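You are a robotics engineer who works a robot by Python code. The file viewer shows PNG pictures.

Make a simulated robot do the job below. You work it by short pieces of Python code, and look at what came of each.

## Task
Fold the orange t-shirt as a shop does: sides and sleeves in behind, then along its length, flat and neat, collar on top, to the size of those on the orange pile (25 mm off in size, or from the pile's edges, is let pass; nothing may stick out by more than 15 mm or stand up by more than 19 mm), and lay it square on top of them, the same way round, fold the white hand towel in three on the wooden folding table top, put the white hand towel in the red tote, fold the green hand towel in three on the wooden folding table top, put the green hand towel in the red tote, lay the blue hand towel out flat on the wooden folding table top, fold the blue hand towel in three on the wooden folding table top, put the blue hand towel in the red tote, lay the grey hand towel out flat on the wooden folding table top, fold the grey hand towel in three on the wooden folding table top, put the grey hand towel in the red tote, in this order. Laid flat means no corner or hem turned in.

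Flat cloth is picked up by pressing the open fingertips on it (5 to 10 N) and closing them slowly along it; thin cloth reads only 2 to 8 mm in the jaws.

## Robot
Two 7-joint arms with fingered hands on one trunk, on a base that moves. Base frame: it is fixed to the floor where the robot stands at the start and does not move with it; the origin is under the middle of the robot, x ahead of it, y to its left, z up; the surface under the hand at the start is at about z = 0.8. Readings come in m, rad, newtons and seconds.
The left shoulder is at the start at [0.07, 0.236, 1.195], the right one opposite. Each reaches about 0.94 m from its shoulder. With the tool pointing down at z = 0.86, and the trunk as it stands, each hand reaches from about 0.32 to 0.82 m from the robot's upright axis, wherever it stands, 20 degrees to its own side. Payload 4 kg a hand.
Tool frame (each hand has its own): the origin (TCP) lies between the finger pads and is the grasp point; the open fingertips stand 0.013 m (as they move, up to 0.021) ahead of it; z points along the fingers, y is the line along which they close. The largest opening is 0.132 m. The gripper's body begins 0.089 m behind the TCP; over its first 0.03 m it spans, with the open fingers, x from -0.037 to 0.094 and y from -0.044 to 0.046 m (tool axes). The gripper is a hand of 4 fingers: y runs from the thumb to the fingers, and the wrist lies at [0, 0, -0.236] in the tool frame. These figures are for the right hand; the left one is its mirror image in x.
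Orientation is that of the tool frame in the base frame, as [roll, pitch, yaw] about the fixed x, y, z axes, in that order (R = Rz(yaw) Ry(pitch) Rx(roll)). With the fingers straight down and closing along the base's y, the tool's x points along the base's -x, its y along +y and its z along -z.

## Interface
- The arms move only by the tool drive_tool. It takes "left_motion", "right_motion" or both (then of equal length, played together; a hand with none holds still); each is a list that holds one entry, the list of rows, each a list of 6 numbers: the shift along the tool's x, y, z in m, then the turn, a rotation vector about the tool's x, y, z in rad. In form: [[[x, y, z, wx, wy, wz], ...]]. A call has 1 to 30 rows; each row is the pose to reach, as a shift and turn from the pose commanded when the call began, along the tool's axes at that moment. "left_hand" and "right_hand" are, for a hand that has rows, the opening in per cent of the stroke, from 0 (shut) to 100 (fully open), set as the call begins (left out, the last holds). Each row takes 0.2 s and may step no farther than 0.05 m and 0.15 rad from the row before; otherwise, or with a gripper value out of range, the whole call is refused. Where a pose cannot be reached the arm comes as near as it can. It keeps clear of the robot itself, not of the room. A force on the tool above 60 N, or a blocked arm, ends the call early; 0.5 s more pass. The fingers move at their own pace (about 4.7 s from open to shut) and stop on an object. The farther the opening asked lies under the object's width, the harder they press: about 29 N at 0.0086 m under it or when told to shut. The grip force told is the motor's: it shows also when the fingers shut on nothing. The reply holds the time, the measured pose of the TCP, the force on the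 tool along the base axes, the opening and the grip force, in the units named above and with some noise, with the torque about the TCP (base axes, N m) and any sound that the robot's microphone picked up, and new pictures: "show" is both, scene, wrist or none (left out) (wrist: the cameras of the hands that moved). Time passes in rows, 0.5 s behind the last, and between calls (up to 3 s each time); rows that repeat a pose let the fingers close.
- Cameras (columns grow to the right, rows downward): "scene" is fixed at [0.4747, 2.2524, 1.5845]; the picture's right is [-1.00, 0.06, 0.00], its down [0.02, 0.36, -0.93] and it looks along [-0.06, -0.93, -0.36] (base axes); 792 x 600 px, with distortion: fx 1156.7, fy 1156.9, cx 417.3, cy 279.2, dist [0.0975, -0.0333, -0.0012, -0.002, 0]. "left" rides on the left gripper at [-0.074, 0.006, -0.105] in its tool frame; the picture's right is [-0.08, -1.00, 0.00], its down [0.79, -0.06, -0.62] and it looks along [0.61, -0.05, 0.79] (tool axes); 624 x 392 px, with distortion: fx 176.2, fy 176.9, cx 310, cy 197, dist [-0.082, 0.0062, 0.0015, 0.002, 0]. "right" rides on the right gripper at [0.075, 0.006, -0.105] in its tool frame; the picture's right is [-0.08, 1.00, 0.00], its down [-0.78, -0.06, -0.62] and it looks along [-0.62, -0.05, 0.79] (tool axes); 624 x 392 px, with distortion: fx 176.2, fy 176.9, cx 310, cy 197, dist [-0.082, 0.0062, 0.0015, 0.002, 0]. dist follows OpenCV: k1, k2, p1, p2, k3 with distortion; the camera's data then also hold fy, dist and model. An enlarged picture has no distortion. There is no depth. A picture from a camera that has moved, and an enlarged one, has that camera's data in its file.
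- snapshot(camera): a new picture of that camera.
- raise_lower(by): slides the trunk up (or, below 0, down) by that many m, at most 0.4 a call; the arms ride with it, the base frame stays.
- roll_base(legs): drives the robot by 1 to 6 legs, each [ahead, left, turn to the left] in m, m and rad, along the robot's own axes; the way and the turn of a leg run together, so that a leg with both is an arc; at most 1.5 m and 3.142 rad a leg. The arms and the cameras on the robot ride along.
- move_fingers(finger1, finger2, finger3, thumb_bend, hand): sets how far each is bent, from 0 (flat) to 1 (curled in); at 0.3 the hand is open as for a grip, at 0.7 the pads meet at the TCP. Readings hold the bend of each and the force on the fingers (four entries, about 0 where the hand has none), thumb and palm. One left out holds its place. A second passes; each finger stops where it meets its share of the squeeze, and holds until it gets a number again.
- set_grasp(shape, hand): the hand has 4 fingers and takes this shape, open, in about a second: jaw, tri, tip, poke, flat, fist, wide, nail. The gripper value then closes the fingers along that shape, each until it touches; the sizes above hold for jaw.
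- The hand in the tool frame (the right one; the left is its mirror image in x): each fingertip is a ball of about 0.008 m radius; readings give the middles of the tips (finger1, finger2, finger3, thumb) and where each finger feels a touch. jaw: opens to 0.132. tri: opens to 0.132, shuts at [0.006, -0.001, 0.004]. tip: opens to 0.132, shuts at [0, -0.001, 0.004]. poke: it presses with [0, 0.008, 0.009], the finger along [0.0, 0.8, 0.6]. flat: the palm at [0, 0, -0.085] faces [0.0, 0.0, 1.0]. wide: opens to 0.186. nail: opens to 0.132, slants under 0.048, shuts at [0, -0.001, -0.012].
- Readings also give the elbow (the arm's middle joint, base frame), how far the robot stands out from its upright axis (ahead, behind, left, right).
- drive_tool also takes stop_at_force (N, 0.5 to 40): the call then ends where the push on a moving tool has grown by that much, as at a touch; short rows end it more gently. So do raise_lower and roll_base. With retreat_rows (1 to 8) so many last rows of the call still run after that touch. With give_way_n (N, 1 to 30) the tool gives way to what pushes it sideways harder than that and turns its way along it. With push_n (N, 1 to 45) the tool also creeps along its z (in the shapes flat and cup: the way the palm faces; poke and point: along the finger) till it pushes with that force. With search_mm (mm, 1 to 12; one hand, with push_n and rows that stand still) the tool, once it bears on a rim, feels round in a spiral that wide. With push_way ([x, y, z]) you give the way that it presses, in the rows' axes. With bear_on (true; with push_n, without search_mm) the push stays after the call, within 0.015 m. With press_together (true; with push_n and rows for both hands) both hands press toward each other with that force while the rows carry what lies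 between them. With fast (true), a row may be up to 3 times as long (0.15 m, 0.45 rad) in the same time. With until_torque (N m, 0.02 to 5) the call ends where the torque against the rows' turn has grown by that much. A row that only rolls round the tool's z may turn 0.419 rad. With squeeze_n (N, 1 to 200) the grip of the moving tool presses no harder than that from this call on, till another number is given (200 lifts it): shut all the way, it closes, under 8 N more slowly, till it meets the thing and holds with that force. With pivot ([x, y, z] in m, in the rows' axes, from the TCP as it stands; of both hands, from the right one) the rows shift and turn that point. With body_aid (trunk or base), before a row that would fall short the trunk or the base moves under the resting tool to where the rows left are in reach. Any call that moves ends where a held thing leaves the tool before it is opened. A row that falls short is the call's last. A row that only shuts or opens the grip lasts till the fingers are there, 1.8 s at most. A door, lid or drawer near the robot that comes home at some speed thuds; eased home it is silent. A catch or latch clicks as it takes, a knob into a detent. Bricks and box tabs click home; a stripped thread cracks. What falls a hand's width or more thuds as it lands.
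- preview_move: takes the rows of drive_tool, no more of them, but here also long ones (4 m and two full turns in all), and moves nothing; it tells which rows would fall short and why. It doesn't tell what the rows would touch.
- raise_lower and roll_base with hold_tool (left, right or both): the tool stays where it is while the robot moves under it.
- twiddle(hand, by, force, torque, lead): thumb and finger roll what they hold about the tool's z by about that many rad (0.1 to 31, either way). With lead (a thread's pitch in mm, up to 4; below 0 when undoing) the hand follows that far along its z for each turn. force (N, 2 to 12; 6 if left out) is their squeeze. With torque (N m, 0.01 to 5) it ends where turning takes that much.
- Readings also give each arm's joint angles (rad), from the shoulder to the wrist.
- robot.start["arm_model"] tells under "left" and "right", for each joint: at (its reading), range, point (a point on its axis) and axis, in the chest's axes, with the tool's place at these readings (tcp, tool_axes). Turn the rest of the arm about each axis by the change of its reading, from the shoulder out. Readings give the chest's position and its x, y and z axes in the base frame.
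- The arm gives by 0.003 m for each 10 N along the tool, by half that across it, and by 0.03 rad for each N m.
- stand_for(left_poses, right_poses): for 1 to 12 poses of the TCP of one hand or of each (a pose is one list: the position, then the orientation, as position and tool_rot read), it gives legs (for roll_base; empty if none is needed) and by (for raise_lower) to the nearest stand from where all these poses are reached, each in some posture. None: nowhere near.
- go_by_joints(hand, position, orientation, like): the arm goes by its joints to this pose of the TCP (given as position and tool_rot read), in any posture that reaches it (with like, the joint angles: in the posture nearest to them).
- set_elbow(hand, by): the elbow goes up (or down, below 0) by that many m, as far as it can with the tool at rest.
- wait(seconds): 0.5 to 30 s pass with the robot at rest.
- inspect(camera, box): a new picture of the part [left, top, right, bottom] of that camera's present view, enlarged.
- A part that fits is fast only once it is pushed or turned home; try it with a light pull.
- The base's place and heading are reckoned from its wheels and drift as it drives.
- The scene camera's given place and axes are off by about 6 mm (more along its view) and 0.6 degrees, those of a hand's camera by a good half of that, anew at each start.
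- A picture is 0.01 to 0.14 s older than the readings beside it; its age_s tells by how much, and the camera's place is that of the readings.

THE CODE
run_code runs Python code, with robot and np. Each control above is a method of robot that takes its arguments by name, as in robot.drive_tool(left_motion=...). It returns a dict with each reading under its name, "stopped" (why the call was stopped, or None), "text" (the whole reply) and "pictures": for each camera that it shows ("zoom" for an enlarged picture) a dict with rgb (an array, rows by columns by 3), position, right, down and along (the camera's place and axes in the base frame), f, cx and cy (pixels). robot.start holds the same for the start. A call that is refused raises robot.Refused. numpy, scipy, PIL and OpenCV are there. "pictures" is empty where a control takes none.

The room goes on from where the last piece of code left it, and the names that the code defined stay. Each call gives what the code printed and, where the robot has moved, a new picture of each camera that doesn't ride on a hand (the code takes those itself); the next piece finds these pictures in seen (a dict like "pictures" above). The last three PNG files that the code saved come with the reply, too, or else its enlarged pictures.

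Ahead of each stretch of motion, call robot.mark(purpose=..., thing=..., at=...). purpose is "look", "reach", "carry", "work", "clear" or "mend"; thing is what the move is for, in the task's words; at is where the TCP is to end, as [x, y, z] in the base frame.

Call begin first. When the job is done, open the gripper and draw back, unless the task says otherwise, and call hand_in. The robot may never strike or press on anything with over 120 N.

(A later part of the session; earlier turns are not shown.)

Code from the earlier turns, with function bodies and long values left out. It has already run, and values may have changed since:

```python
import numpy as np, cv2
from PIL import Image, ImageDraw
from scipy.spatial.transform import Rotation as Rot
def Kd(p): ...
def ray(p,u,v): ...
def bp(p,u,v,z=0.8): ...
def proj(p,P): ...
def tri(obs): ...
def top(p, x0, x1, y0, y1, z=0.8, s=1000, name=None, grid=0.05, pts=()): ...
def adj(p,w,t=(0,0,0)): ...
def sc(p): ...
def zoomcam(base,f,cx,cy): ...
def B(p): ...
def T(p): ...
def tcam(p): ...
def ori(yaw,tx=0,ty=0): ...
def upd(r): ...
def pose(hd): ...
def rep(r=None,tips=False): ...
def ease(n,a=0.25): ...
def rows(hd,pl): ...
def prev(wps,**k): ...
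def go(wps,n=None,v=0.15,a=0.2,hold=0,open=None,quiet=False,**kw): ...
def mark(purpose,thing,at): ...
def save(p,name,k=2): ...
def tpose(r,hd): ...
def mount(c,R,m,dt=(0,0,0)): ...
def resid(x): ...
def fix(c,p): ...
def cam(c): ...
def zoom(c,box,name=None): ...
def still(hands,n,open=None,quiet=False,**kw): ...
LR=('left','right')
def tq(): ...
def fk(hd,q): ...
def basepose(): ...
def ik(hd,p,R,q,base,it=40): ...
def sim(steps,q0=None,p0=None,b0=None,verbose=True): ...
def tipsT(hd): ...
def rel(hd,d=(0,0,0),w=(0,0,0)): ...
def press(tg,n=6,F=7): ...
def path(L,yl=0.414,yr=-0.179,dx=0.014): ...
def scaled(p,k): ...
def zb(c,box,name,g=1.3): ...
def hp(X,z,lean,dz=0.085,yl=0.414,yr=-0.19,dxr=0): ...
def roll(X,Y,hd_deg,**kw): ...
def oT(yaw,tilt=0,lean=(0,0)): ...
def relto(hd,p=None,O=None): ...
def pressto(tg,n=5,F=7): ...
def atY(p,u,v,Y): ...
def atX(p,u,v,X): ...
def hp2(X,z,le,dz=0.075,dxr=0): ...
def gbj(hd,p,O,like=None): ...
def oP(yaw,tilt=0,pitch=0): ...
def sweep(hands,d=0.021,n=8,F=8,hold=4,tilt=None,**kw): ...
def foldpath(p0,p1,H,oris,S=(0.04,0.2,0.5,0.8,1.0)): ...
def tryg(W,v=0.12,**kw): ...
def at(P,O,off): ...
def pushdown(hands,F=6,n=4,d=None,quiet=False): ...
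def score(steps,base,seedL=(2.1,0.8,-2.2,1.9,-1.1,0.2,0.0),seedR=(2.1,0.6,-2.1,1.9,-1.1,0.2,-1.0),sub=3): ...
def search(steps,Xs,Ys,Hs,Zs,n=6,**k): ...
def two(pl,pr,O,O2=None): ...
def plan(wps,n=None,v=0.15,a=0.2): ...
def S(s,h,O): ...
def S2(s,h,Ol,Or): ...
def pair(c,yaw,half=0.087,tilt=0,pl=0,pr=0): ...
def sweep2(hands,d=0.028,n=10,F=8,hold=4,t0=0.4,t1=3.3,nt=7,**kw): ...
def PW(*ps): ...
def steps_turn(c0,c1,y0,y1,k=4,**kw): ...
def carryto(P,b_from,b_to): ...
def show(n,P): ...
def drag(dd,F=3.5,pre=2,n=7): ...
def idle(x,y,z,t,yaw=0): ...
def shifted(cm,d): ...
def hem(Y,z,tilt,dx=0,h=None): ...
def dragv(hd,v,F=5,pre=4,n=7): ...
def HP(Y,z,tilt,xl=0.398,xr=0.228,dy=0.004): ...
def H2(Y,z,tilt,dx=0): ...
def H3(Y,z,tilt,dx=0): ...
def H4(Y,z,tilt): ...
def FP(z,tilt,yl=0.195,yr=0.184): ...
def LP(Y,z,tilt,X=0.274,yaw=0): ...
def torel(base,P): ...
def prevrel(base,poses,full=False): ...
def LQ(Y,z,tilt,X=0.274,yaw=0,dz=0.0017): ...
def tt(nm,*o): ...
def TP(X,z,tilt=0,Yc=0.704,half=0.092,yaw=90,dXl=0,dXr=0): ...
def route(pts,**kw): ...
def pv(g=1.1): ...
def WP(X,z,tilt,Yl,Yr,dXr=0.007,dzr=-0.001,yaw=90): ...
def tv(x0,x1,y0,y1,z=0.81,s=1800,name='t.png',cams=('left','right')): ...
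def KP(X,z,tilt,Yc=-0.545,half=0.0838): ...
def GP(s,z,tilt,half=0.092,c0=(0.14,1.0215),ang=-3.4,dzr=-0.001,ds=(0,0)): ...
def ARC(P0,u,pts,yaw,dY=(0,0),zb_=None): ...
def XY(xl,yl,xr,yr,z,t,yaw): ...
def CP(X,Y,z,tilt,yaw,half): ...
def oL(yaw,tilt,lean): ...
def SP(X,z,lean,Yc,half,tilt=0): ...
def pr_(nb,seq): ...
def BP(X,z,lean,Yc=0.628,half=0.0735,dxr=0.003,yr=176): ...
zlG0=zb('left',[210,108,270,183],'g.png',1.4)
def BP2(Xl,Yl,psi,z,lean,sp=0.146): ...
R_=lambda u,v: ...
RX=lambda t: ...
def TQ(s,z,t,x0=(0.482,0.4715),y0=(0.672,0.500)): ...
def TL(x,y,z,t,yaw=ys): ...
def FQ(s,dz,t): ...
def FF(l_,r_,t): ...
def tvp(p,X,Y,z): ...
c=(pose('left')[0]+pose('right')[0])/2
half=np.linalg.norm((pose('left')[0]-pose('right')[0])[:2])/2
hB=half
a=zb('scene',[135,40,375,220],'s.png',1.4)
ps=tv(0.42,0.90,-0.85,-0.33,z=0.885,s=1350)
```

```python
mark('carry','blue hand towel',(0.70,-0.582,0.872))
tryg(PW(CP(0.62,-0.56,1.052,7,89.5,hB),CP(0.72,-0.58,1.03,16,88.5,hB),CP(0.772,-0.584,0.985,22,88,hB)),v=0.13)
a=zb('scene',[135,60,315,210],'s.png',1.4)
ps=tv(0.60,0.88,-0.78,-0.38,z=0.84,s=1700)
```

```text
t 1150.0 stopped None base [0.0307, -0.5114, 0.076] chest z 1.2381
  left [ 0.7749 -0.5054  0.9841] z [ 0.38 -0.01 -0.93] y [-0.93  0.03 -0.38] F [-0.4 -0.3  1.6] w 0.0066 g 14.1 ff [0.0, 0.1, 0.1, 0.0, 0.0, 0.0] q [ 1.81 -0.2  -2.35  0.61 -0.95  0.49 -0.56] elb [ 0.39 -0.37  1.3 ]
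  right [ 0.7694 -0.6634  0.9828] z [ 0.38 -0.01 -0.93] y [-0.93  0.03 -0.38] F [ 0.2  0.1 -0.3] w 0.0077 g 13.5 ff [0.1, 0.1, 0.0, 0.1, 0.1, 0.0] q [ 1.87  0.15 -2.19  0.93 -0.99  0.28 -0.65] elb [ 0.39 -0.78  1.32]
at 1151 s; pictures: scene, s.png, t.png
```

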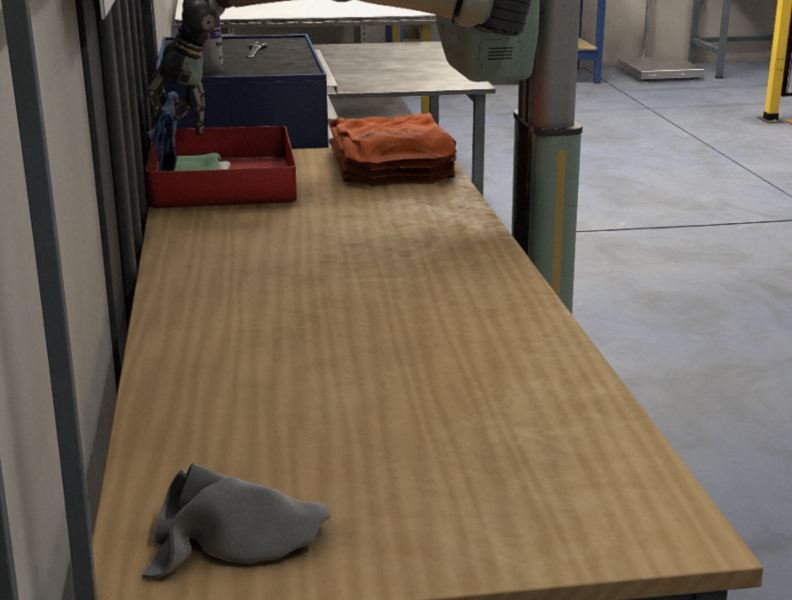

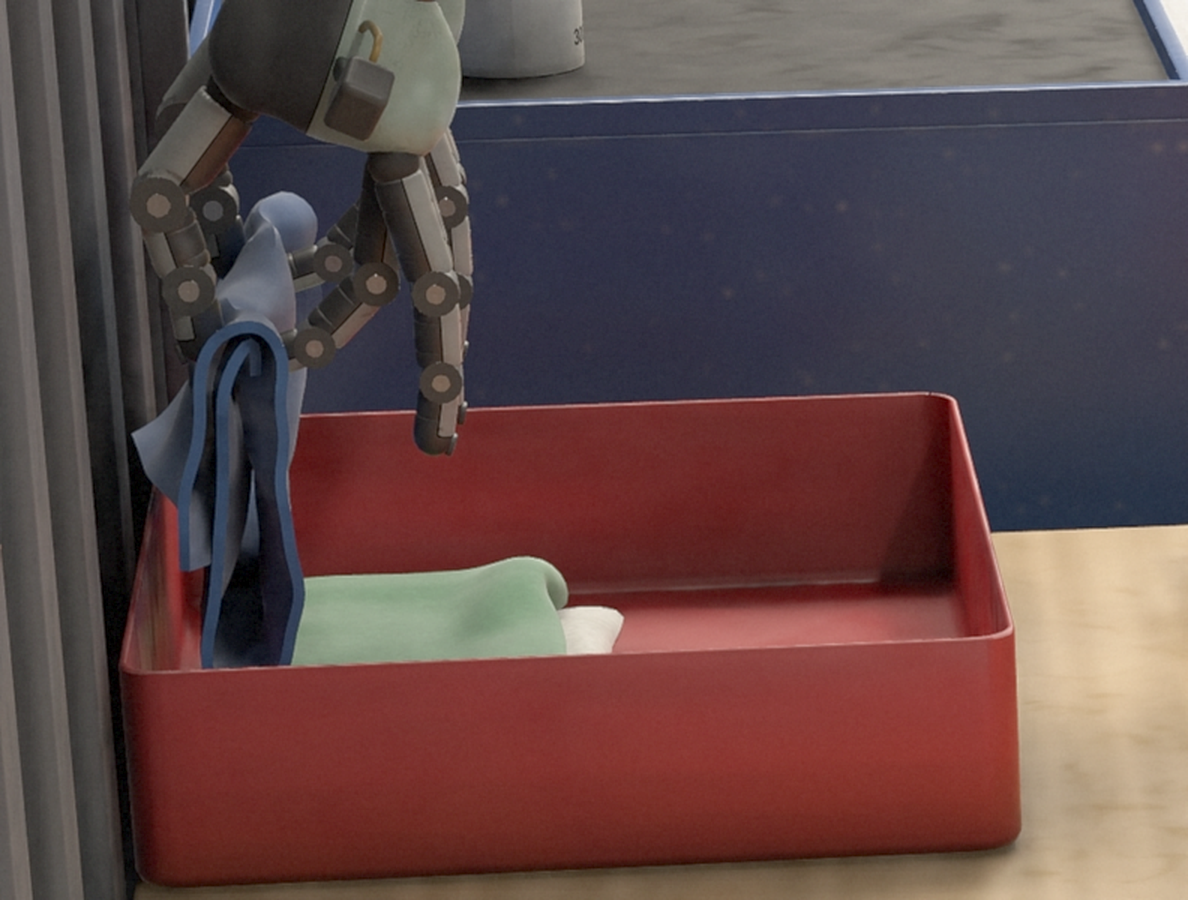

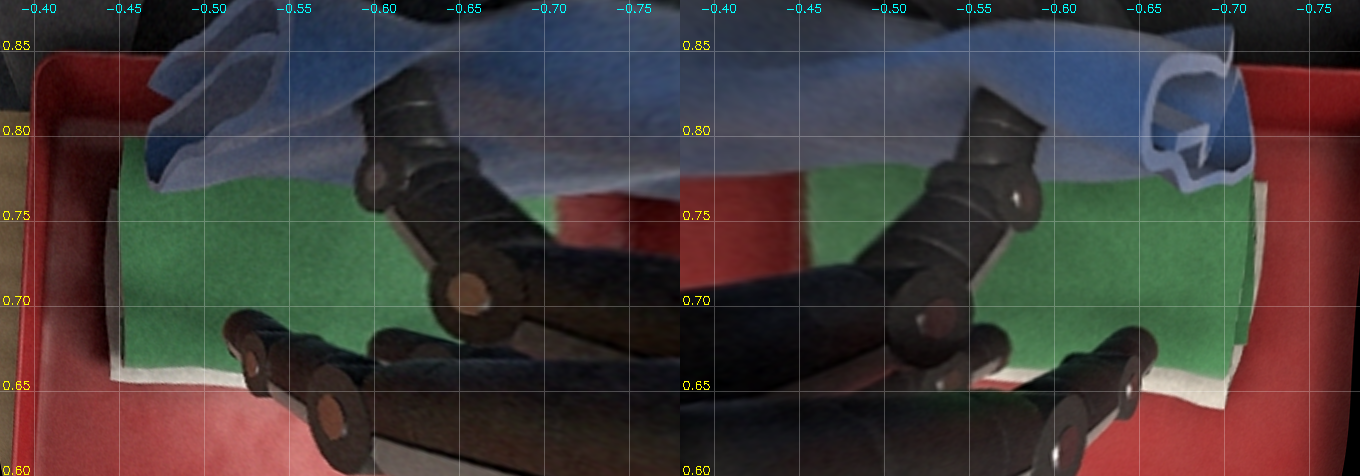

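```python
tryg(PW(CP(0.776,-0.584,0.963,22,88,hB),CP(0.764,-0.584,0.943,20,88,hB),CP(0.736,-0.583,0.916,16,88,hB),CP(0.708,-0.582,0.892,11,88,hB),CP(0.695,-0.582,0.876,7,88,hB)),v=0.08)
a=zb('scene',[135,80,285,200],'s.png',1.4)
ps=tv(0.60,0.88,-0.78,-0.38,z=0.85,s=1700)
```

```text
t 1153.7 stopped None base [0.0307, -0.5114, 0.076] chest z 1.2371
  left [ 0.6985 -0.503   0.8762] z [ 0.12 -0.   -0.99] y [-0.99  0.03 -0.12] F [-0.1 -0.3  1.8] w 0.0066 g 14.3 ff [0.0, 0.0, 0.0, 0.0, 0.0, 0.1] q [ 1.64 -0.22 -2.31  0.55 -1.09  0.56 -0.65] elb [ 0.39 -0.38  1.24]
  right [ 0.6916 -0.6602  0.8746] z [ 0.12 -0.01 -0.99] y [-0.99  0.04 -0.12] F [ 0.2  0.5 -0.2] w 0.0077 g 14.2 ff [0.0, 0.0, 0.0, 0.0, 0.1, 0.1] q [ 1.72  0.14 -2.2   0.94 -1.06  0.37 -0.65] elb [ 0.4  -0.77  1.27]
at 1154 s; pictures: scene, s.png, t.png
```

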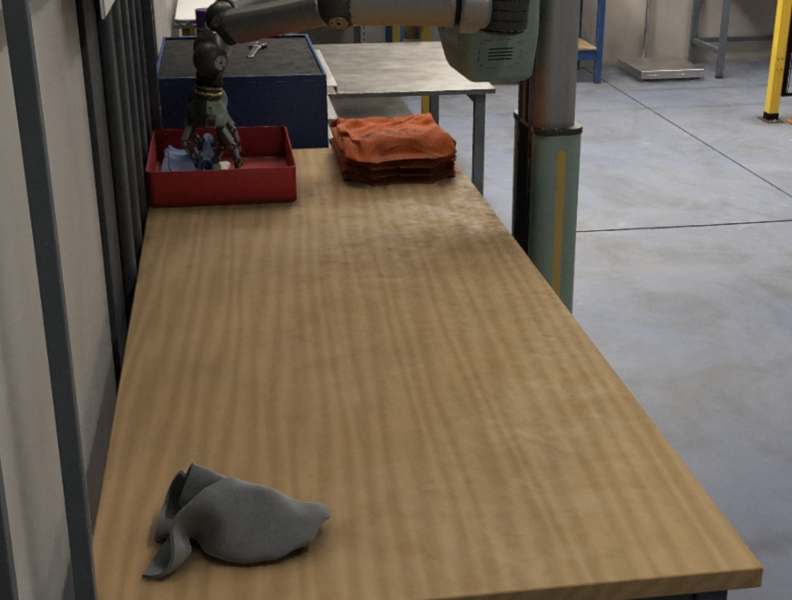

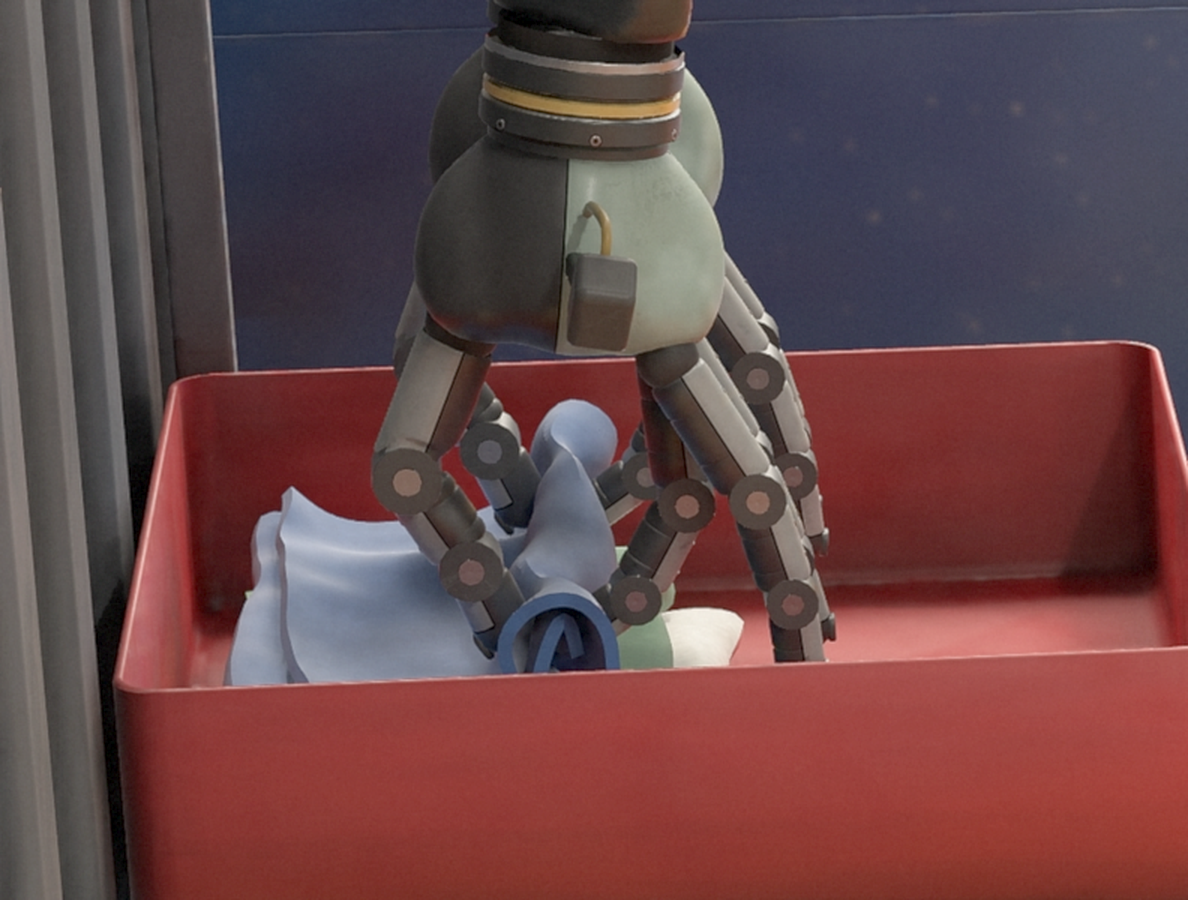

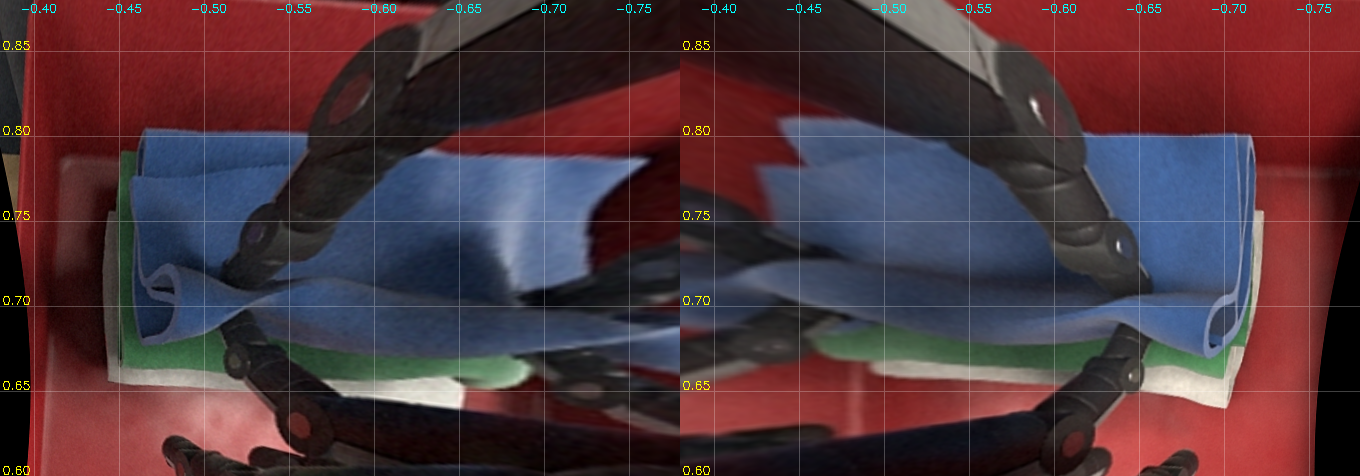

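```python
mark('clear','blue hand towel',(0.69,-0.582,0.878))
go(PW(CP(0.690,-0.582,0.879,6,88,hB)),n=3,hold=3,open=52,squeeze_n=200)
a=zb('scene',[135,80,285,200],'s.png',1.4)
ps=tv(0.60,0.88,-0.78,-0.38,z=0.85,s=1700)
```

```text
t 1155.7 stopped None base [0.0307, -0.5114, 0.076] chest z 1.2371
  left [ 0.692  -0.5036  0.8796] z [ 0.1  -0.01 -0.99] y [-0.99  0.04 -0.1 ] F [-0.5 -0.5  1.6] w 0.0684 g 0.0 ff [0.0, 0.1, 0.0, 0.0, 0.0, 0.1] q [ 1.66 -0.21 -2.29  0.58 -1.1   0.56 -0.66] elb [ 0.39 -0.38  1.24]
  right [ 0.6874 -0.6611  0.8772] z [ 0.11 -0.   -0.99] y [-0.99  0.03 -0.11] F [-0.3  0.1  0. ] w 0.0682 g 0.1 ff [0.0, 0.0, 0.0, 0.0, 0.0, 0.0] q [ 1.73  0.15 -2.2   0.95 -1.07  0.39 -0.66] elb [ 0.4  -0.78  1.27]
at 1156 s; pictures: scene, s.png, t.png
```

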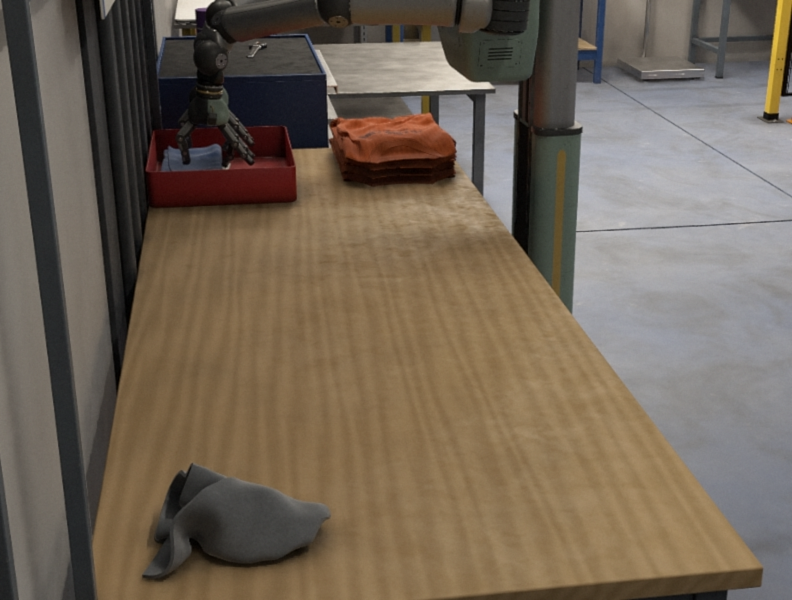

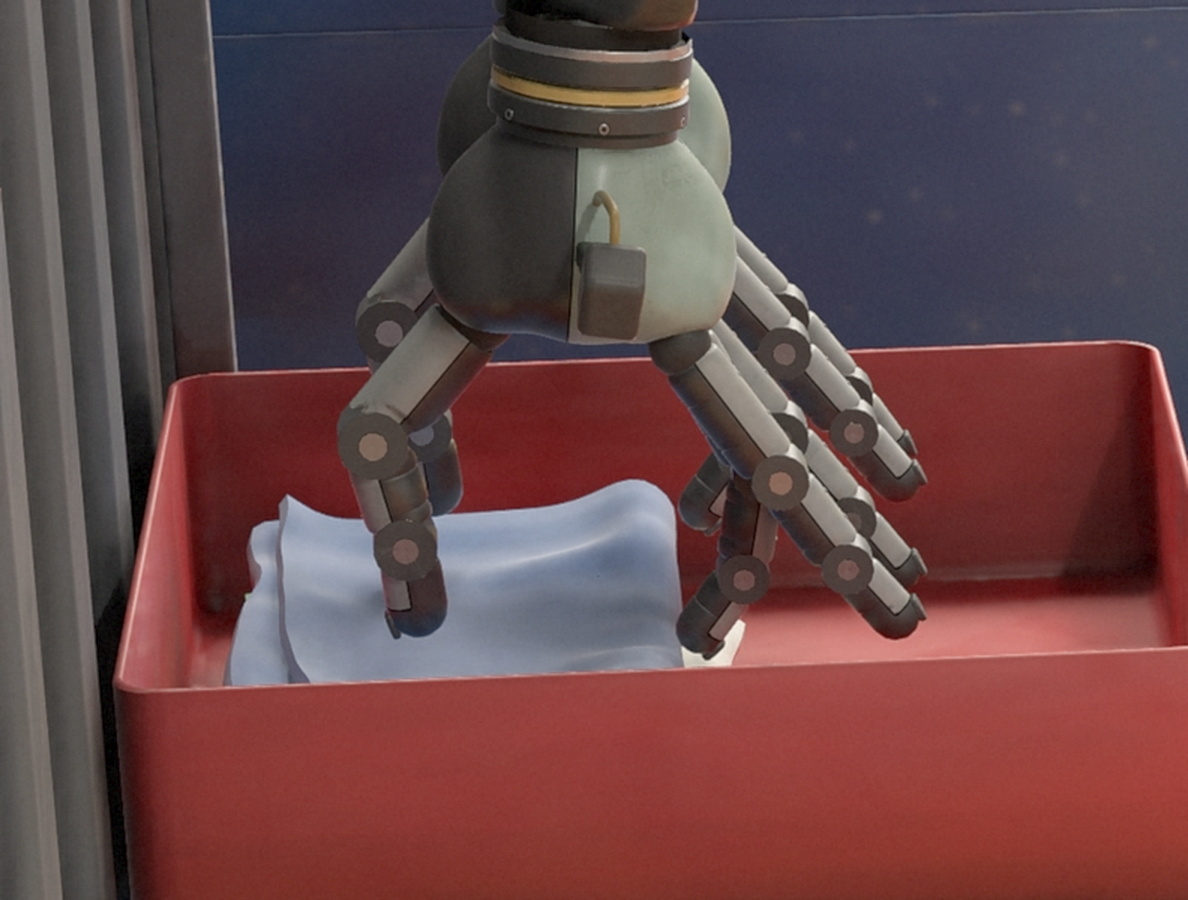

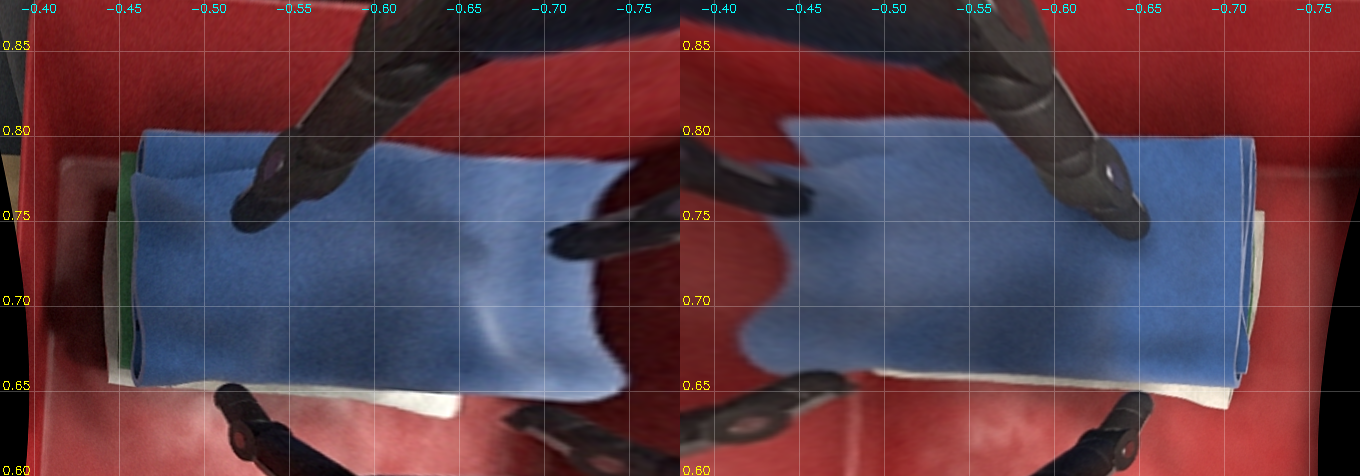

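```python
zs1=zb('scene',[132,450,342,595],'s.png',1.5)
zs2=zb('scene',[135,455,240,590],'s2.png',1.7)
Image.fromarray((255*(zlG0['rgb']/255.)**(1/1.3)).astype(np.uint8)).save('g0.png');print(zlG0['rgb'].shape,np.round(zlG0['position'],3))
```

```text
(776, 1248, 3) [0.605 0.716 1.41 ]
at 1156 s; pictures: s.png, s2.png, g0.png
```

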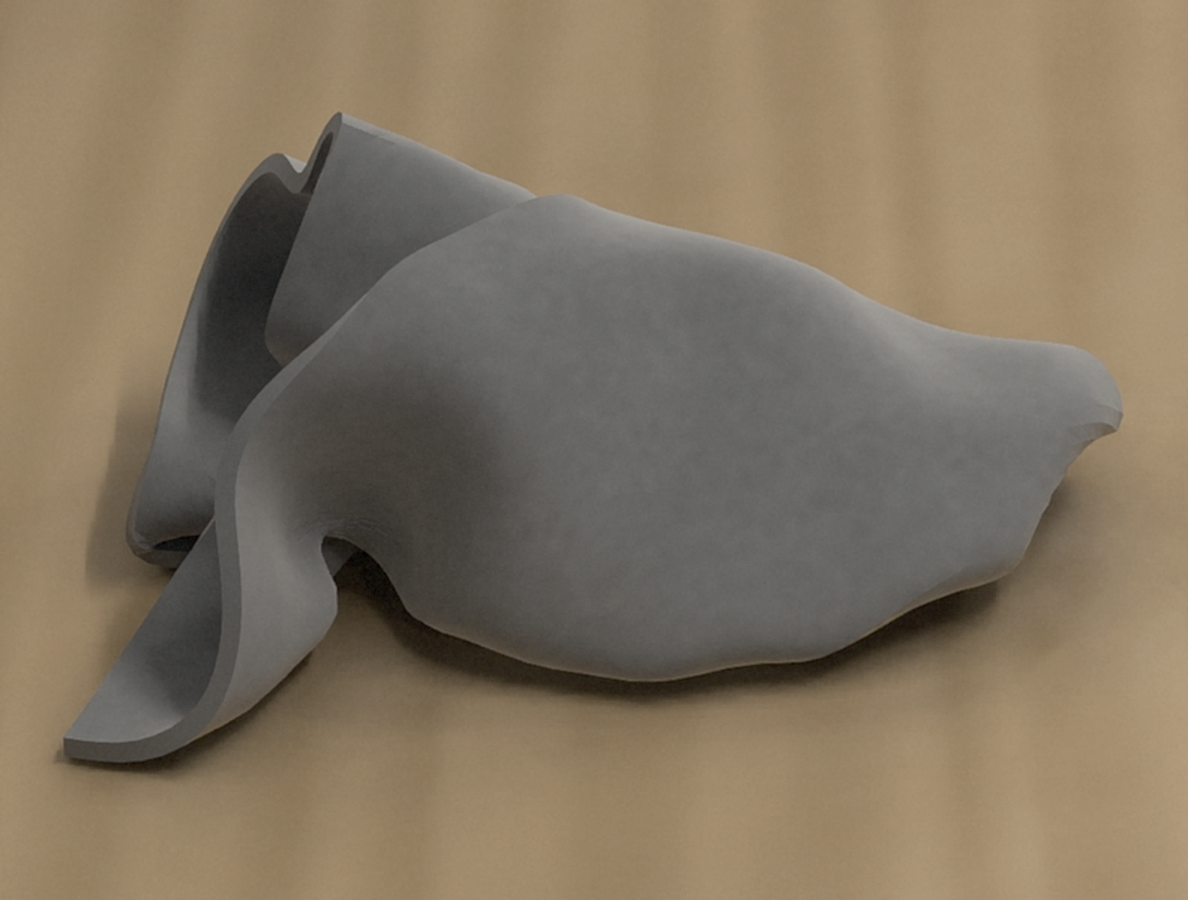

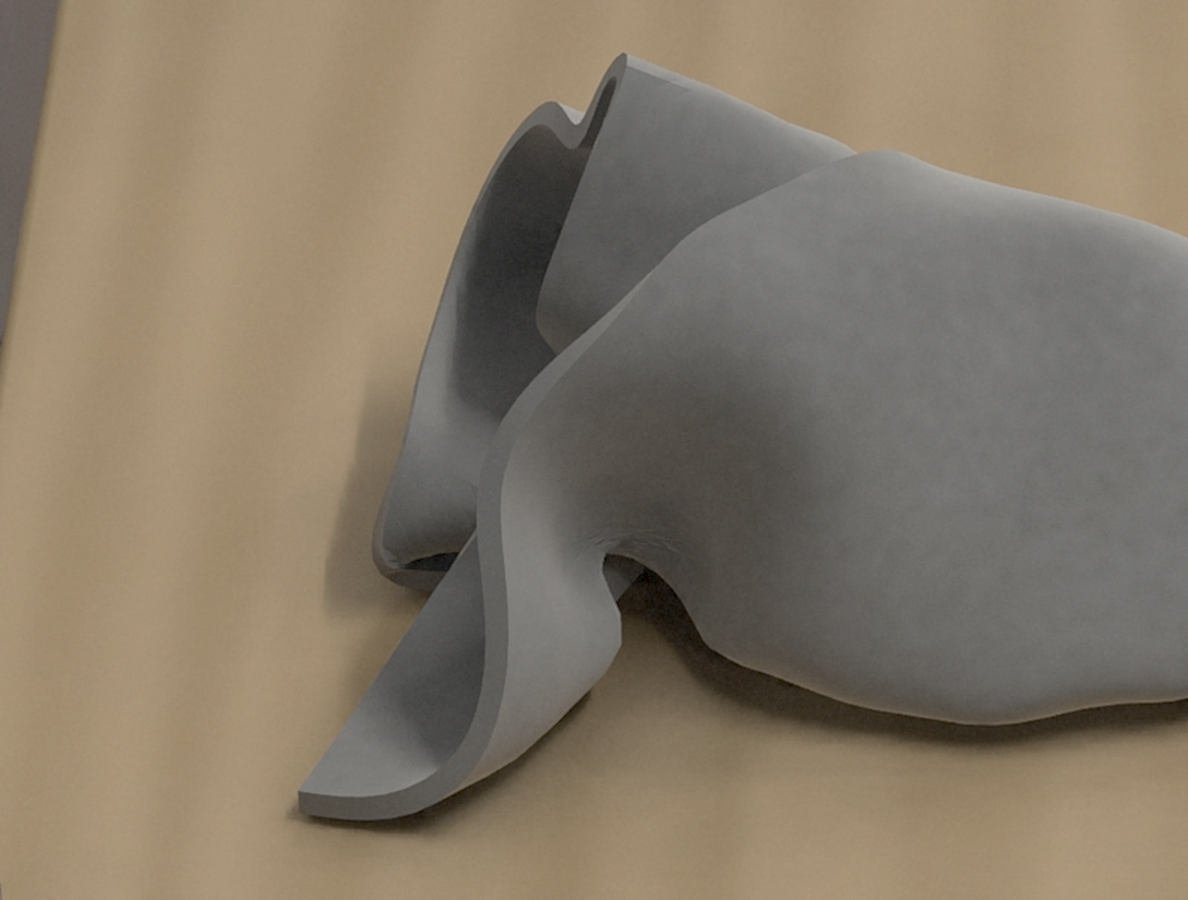

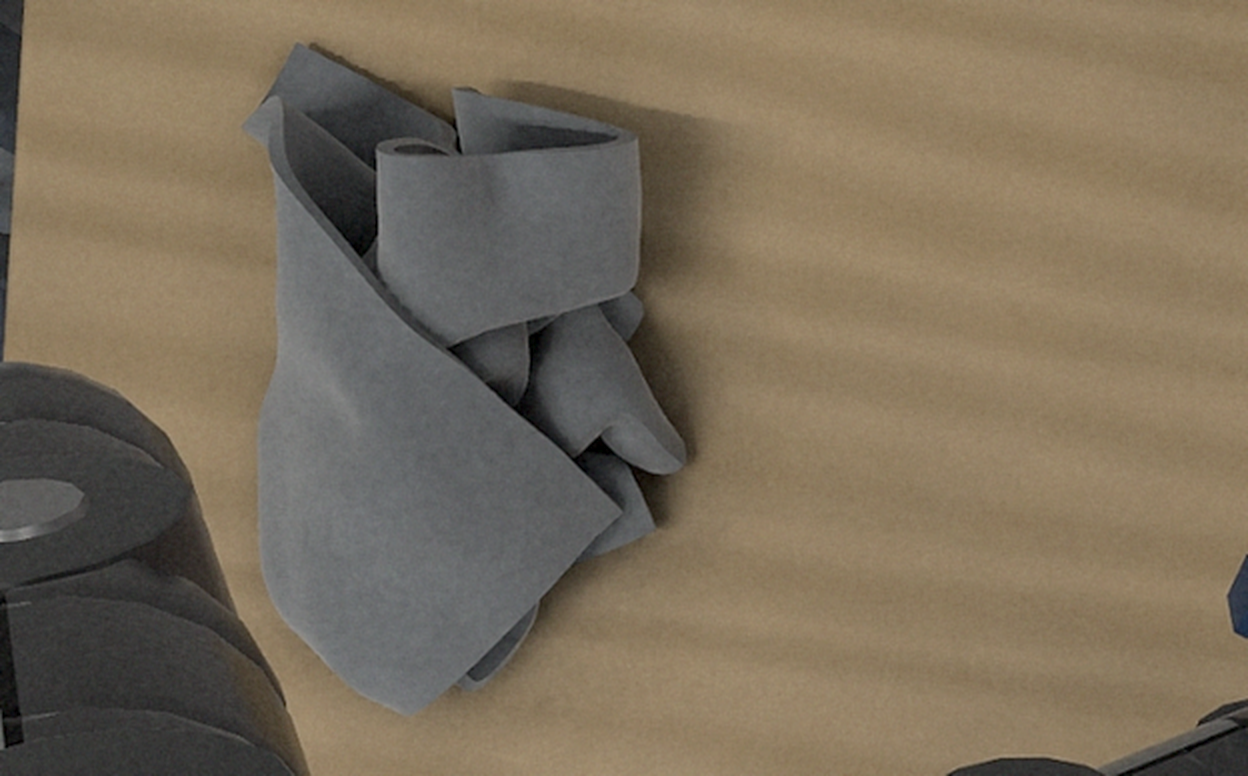

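```python
G=zlG0
C2s=bp(zs1,65,745,0.805);C2h=bp(G,300,45,0.805);print('C2 scene',C2s.round(3),'hand',C2h.round(3))
off=C2h-C2s
for z in (0.815,0.83,0.845): print('C1',bp(G,622,512,z).round(3))
# edge points: intersect the scene ray (shifted) with the hand-camera edge curve
edge=[(622,512),(575,457),(515,405),(450,345),(400,305),(360,258),(315,208),(282,170),(270,135),(275,103)]
zs_=dict(zs1);zs_['position']=np.array(zs1['position'])+off
img=Image.open('s.png') if False else None
im=(255*(zs1['rgb']/255.)**(1/1.5)).astype(np.uint8).copy()
for (u_,v_) in edge+[(410,712),(515,615),(655,525),(455,90),(380,150),(635,135)]:
    for z in np.arange(0.80,0.901,0.01):
        q=proj(zs_,bp(G,u_,v_,z))[0];cv2.circle(im,(int(q[0]),int(q[1])),4 if round(z*100)%5==0 else 2,(255,0,0) if (u_,v_) in edge else (0,0,255),-1)
Image.fromarray(im).save('s.png')
```

```text
C2 scene [0.795 1.066 0.805] hand [0.83  1.031 0.805]
C1 [0.684 0.92  0.815]
C1 [0.682 0.915 0.83 ]
C1 [0.68  0.91  0.845]
at 1156 s; pictures: s.png
```

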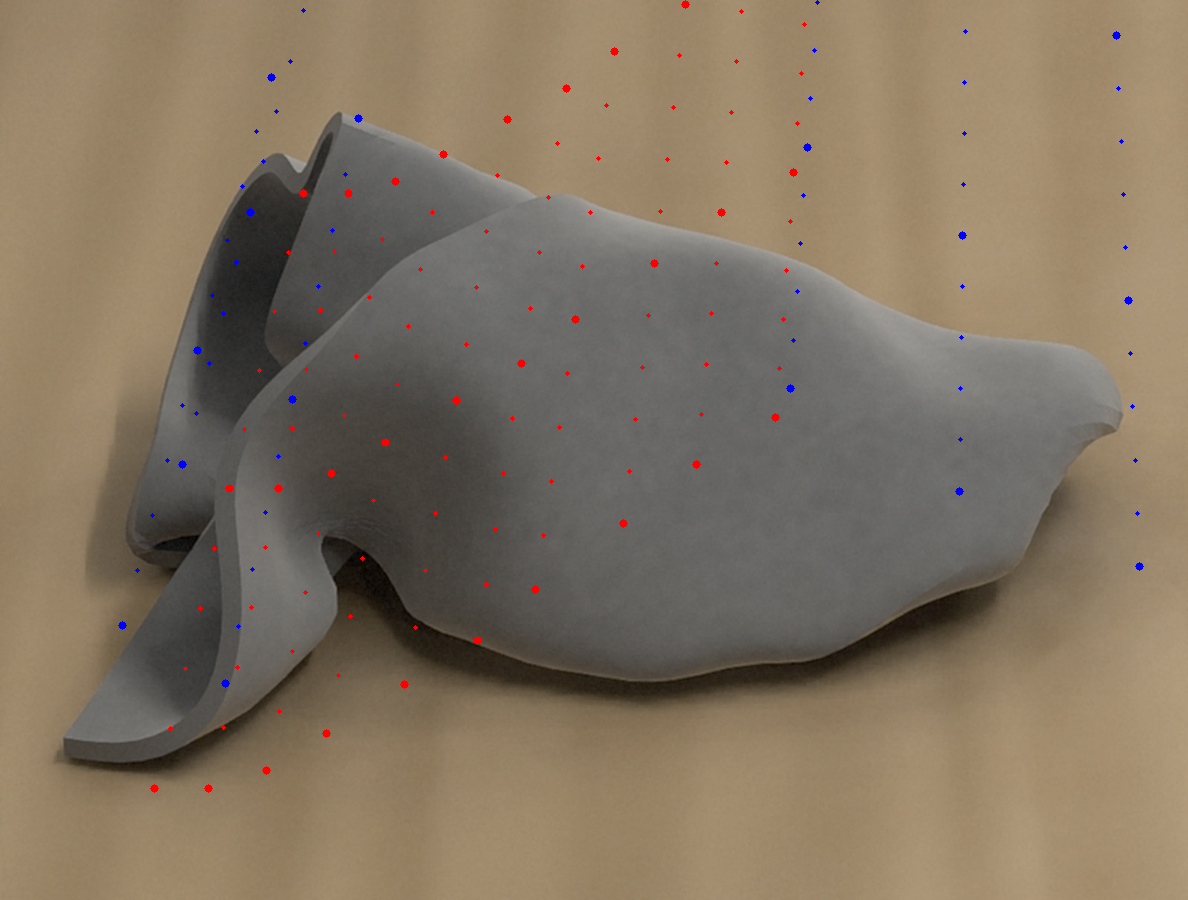

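```python
E=[bp(G,*e,z) for e,z in zip(edge,[0.832,0.843,0.855,0.866,0.871,0.874,0.873,0.868,0.862,0.848])]+[bp(G,262,110,0.825),bp(G,246,125,0.809),bp(G,300,45,0.806)]
E=np.array(E);print(E.round(3));print(np.cumsum(np.linalg.norm(np.diff(E,axis=0),axis=1)).round(3))
for nm,(u_,v_,z) in {'near tip':(410,712,0.83),'other edge mid':(515,615,0.835),'C3':(655,525,0.806),'C4?':(455,90,0.815),'C2 other edge':(450,130,0.808)}.items(): print(nm,bp(G,u_,v_,z).round(3))
```

```text
[[0.682 0.914 0.832]
 [0.697 0.925 0.843]
 [0.709 0.939 0.855]
 [0.724 0.954 0.866]
 [0.733 0.967 0.871]
 [0.745 0.977 0.874]
 [0.759 0.991 0.873]
 [0.77  1.003 0.868]
 [0.782 1.01  0.862]
 [0.796 1.016 0.848]
 [0.802 1.032 0.825]
 [0.802 1.046 0.809]
 [0.83  1.031 0.806]]
[0.022 0.044 0.067 0.084 0.1   0.119 0.137 0.151 0.172 0.201 0.222 0.254]
near tip [0.613 0.98  0.83 ]
other edge mid [0.647 0.946 0.835]
C3 [0.682 0.912 0.806]
C4? [0.816 0.977 0.815]
C2 other edge [0.806 0.981 0.808]
at 1156 s; pictures: none, as the robot has not moved
```

```python
def oA(zv,yv):
    z=np.array(zv,float);z/=np.linalg.norm(z);y=np.array(yv,float);y-=z*(y@z);y/=np.linalg.norm(y);return Rot.from_matrix(np.stack([np.cross(y,z),y,z],1))
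nb=np.array([-0.01,0.77,6,1.237])
A=np.array
seq=[{'left':(A([0.48,1.0,1.05]),oP(88,5)),'right':(A([0.53,0.74,1.05]),oP(50,-10))},
     {'left':(A([0.44,1.10,1.10]),oP(90,5)),'right':(A([0.58,0.76,1.0]),oP(-10,-35))},
     {'left':(A([0.44,1.10,1.10]),oP(90,5)),'right':(A([0.68,0.925,0.835]),oP(-10,-45))},
     {'left':(A([0.44,1.10,1.10]),oP(90,5)),'right':(A([0.64,0.90,1.05]),oP(10,-20))},
     {'left':(A([0.44,1.10,1.10]),oP(90,5)),'right':(A([0.52,0.76,1.34]),oP(90,30))},
     {'left':(A([0.50,0.98,1.10]),oA([0,-1,-0.6],[-1,0,0])),'right':(A([0.52,0.76,1.34]),oP(90,30))},
     {'left':(A([0.52,0.82,1.11]),oA([0,-1,-0.2],[-1,0,0])),'right':(A([0.52,0.76,1.34]),oP(90,30))}]
pr_(nb,seq)
for n_ in range(2,8): pr_(nb,seq[:n_])
```

```text
[-0.01, 0.77, 6.0, 1.237] every row is in reach
[-0.01, 0.77, 6.0, 1.237] every row is in reach
[-0.01, 0.77, 6.0, 1.237] every row is in reach
[-0.01, 0.77, 6.0, 1.237] every row is in reach
[-0.01, 0.77, 6.0, 1.237] every row is in reach
[-0.01, 0.77, 6.0, 1.237] every row is in reach
[-0.01, 0.77, 6.0, 1.237] every row is in reach
at 1156 s; pictures: scene
```

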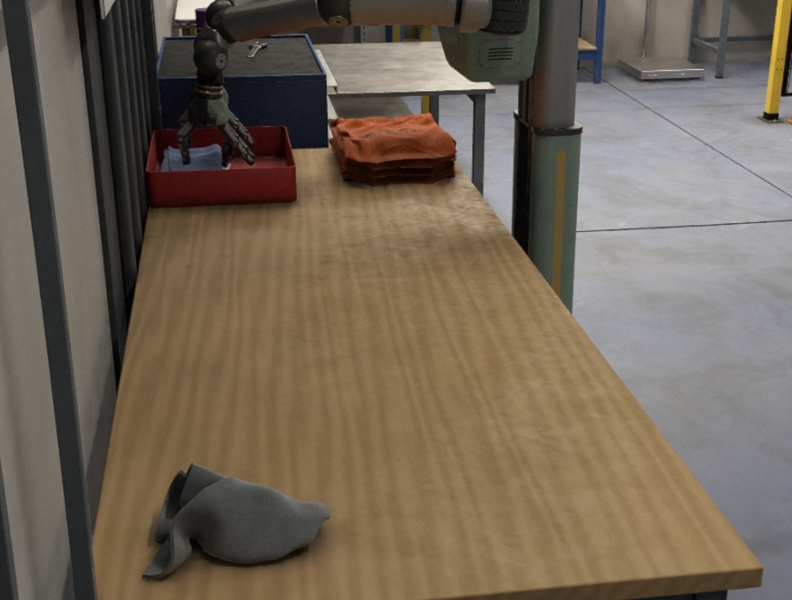

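```python
mark('clear','blue hand towel',(0.57,-0.58,1.02))
Tr=torel(nb,{'left':(A([0.47,1.03,1.10]),oP(90,5)),'right':(A([0.58,0.755,1.02]),oP(-5,-32))})
print({h:Tr[h][0].round(3) for h in LR})
W={'left':[(pose('left')[0]+[0,0,0.06],oP(88,5)),(A([0.62,-0.42,1.03]),oP(87,5)),Tr['left']],
   'right':[(pose('right')[0]+[0,0,0.06],oP(88,5)),(A([0.64,-0.645,1.01]),oP(50,-8)),Tr['right']]}
tryg(W,v=0.16,a=0.45,open=34)
a=zb('scene',[135,80,315,210],'s.png',1.4)
```

```text
{'left': array([ 0.492, -0.312,  1.1  ]), 'right': array([ 0.568, -0.598,  1.02 ])}
t 1162.9 stopped None base [0.0307, -0.5114, 0.076] chest z 1.2378
  left [ 0.4911 -0.3119  1.0998] z [ 0.09 -0.01 -1.  ] y [-0.99  0.12 -0.09] F [-0.6 -0.2  1.6] w 0.0444 g 0.0 ff [0.1, 0.0, 0.1, 0.0, 0.0, 0.0] q [ 2.4   0.65 -2.12  1.96 -1.29  0.5  -0.46] elb [ 0.27 -0.09  1.44]
  right [ 0.5683 -0.5975  1.0196] z [ 0.11  0.52 -0.85] y [0.17 0.83 0.53] F [-0.7  0.7  1.8] w 0.0449 g 0.1 ff [0.0, 0.0, 0.0, 0.0, 0.0, 0.1] q [ 1.73  0.74 -1.64  1.72 -1.05  0.3   1.29] elb [ 0.32 -0.96  1.28]
at 1163 s; pictures: scene, s.png
```

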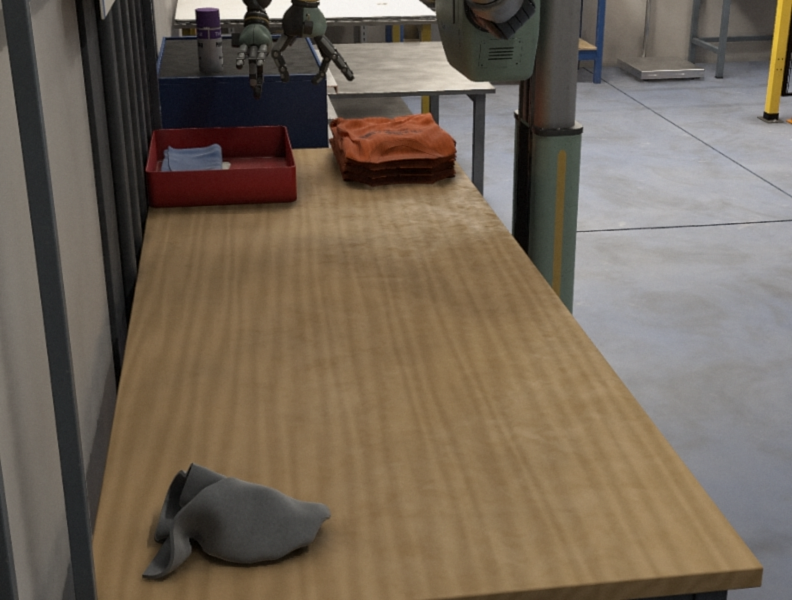

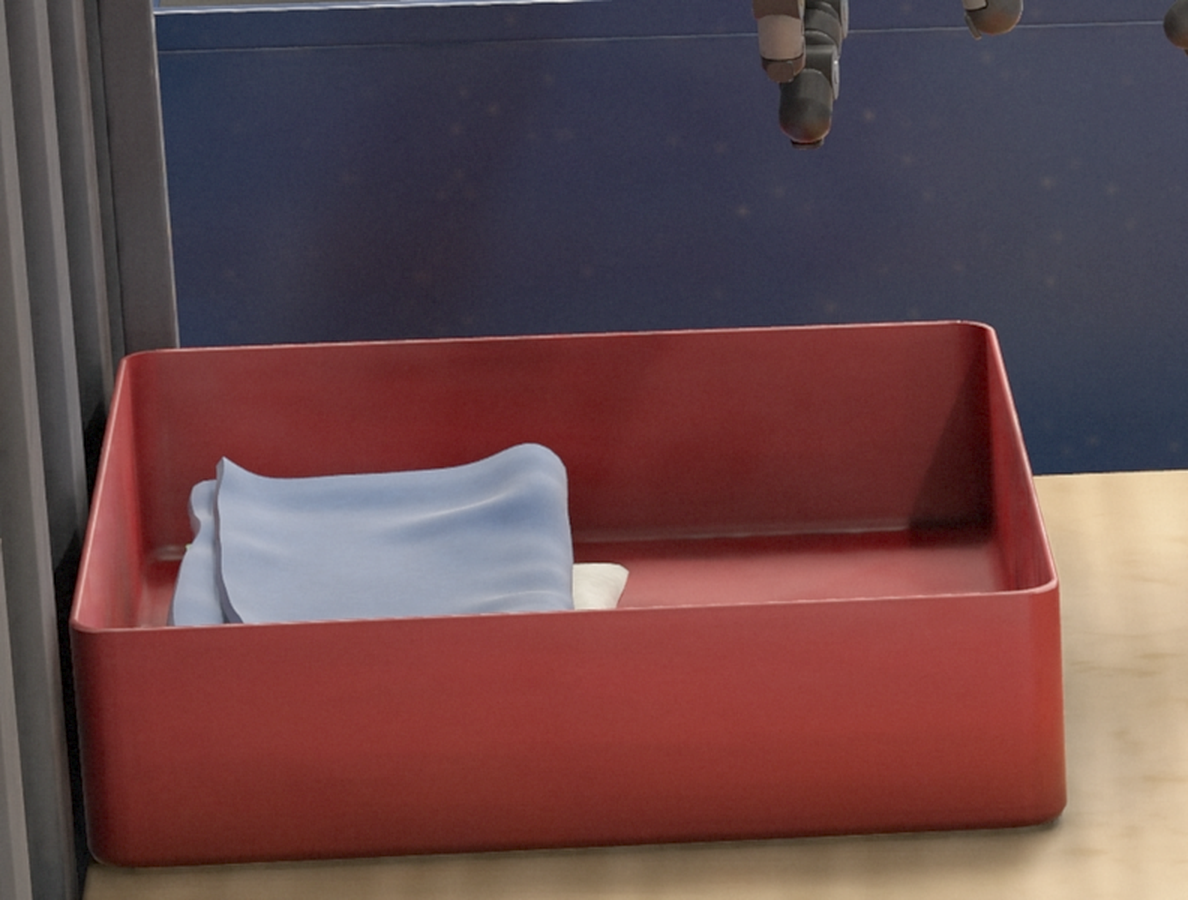

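```python
mark('reach','grey hand towel',(0.58,0.755,1.02))
route([(-0.025,0.74,6)])
l=zb('left',None,'l.png',1.3);r=zb('right',None,'r.png',1.3)
```

```text
t 1169.2 stopped None base [-0.112, 0.7709, 0.198] chest z 1.2378
  left [0.4417 1.0366 1.0999] z [ 0.09  0.   -1.  ] y [-1.   -0.   -0.09] F [-0.8 -0.2  1.5] w 0.0444 g 0.0 ff [0.0, 0.1, 0.0, 0.1, 0.0, 0.0] q [ 2.4   0.66 -2.12  1.96 -1.29  0.5  -0.46] elb [0.19 1.23 1.44]
  right [0.552  0.7623 1.0203] z [ 0.05  0.53 -0.85] y [0.08 0.84 0.53] F [-1.3  0.4  1.8] w 0.0449 g 0.0 ff [0.0, 0.0, 0.1, 0.0, 0.1, 0.0] q [ 1.73  0.74 -1.64  1.72 -1.05  0.3   1.29] elb [0.35 0.37 1.28]
base now [-0.041  0.778  6.095  1.238]
at 1169 s; pictures: scene, l.png, r.png
```

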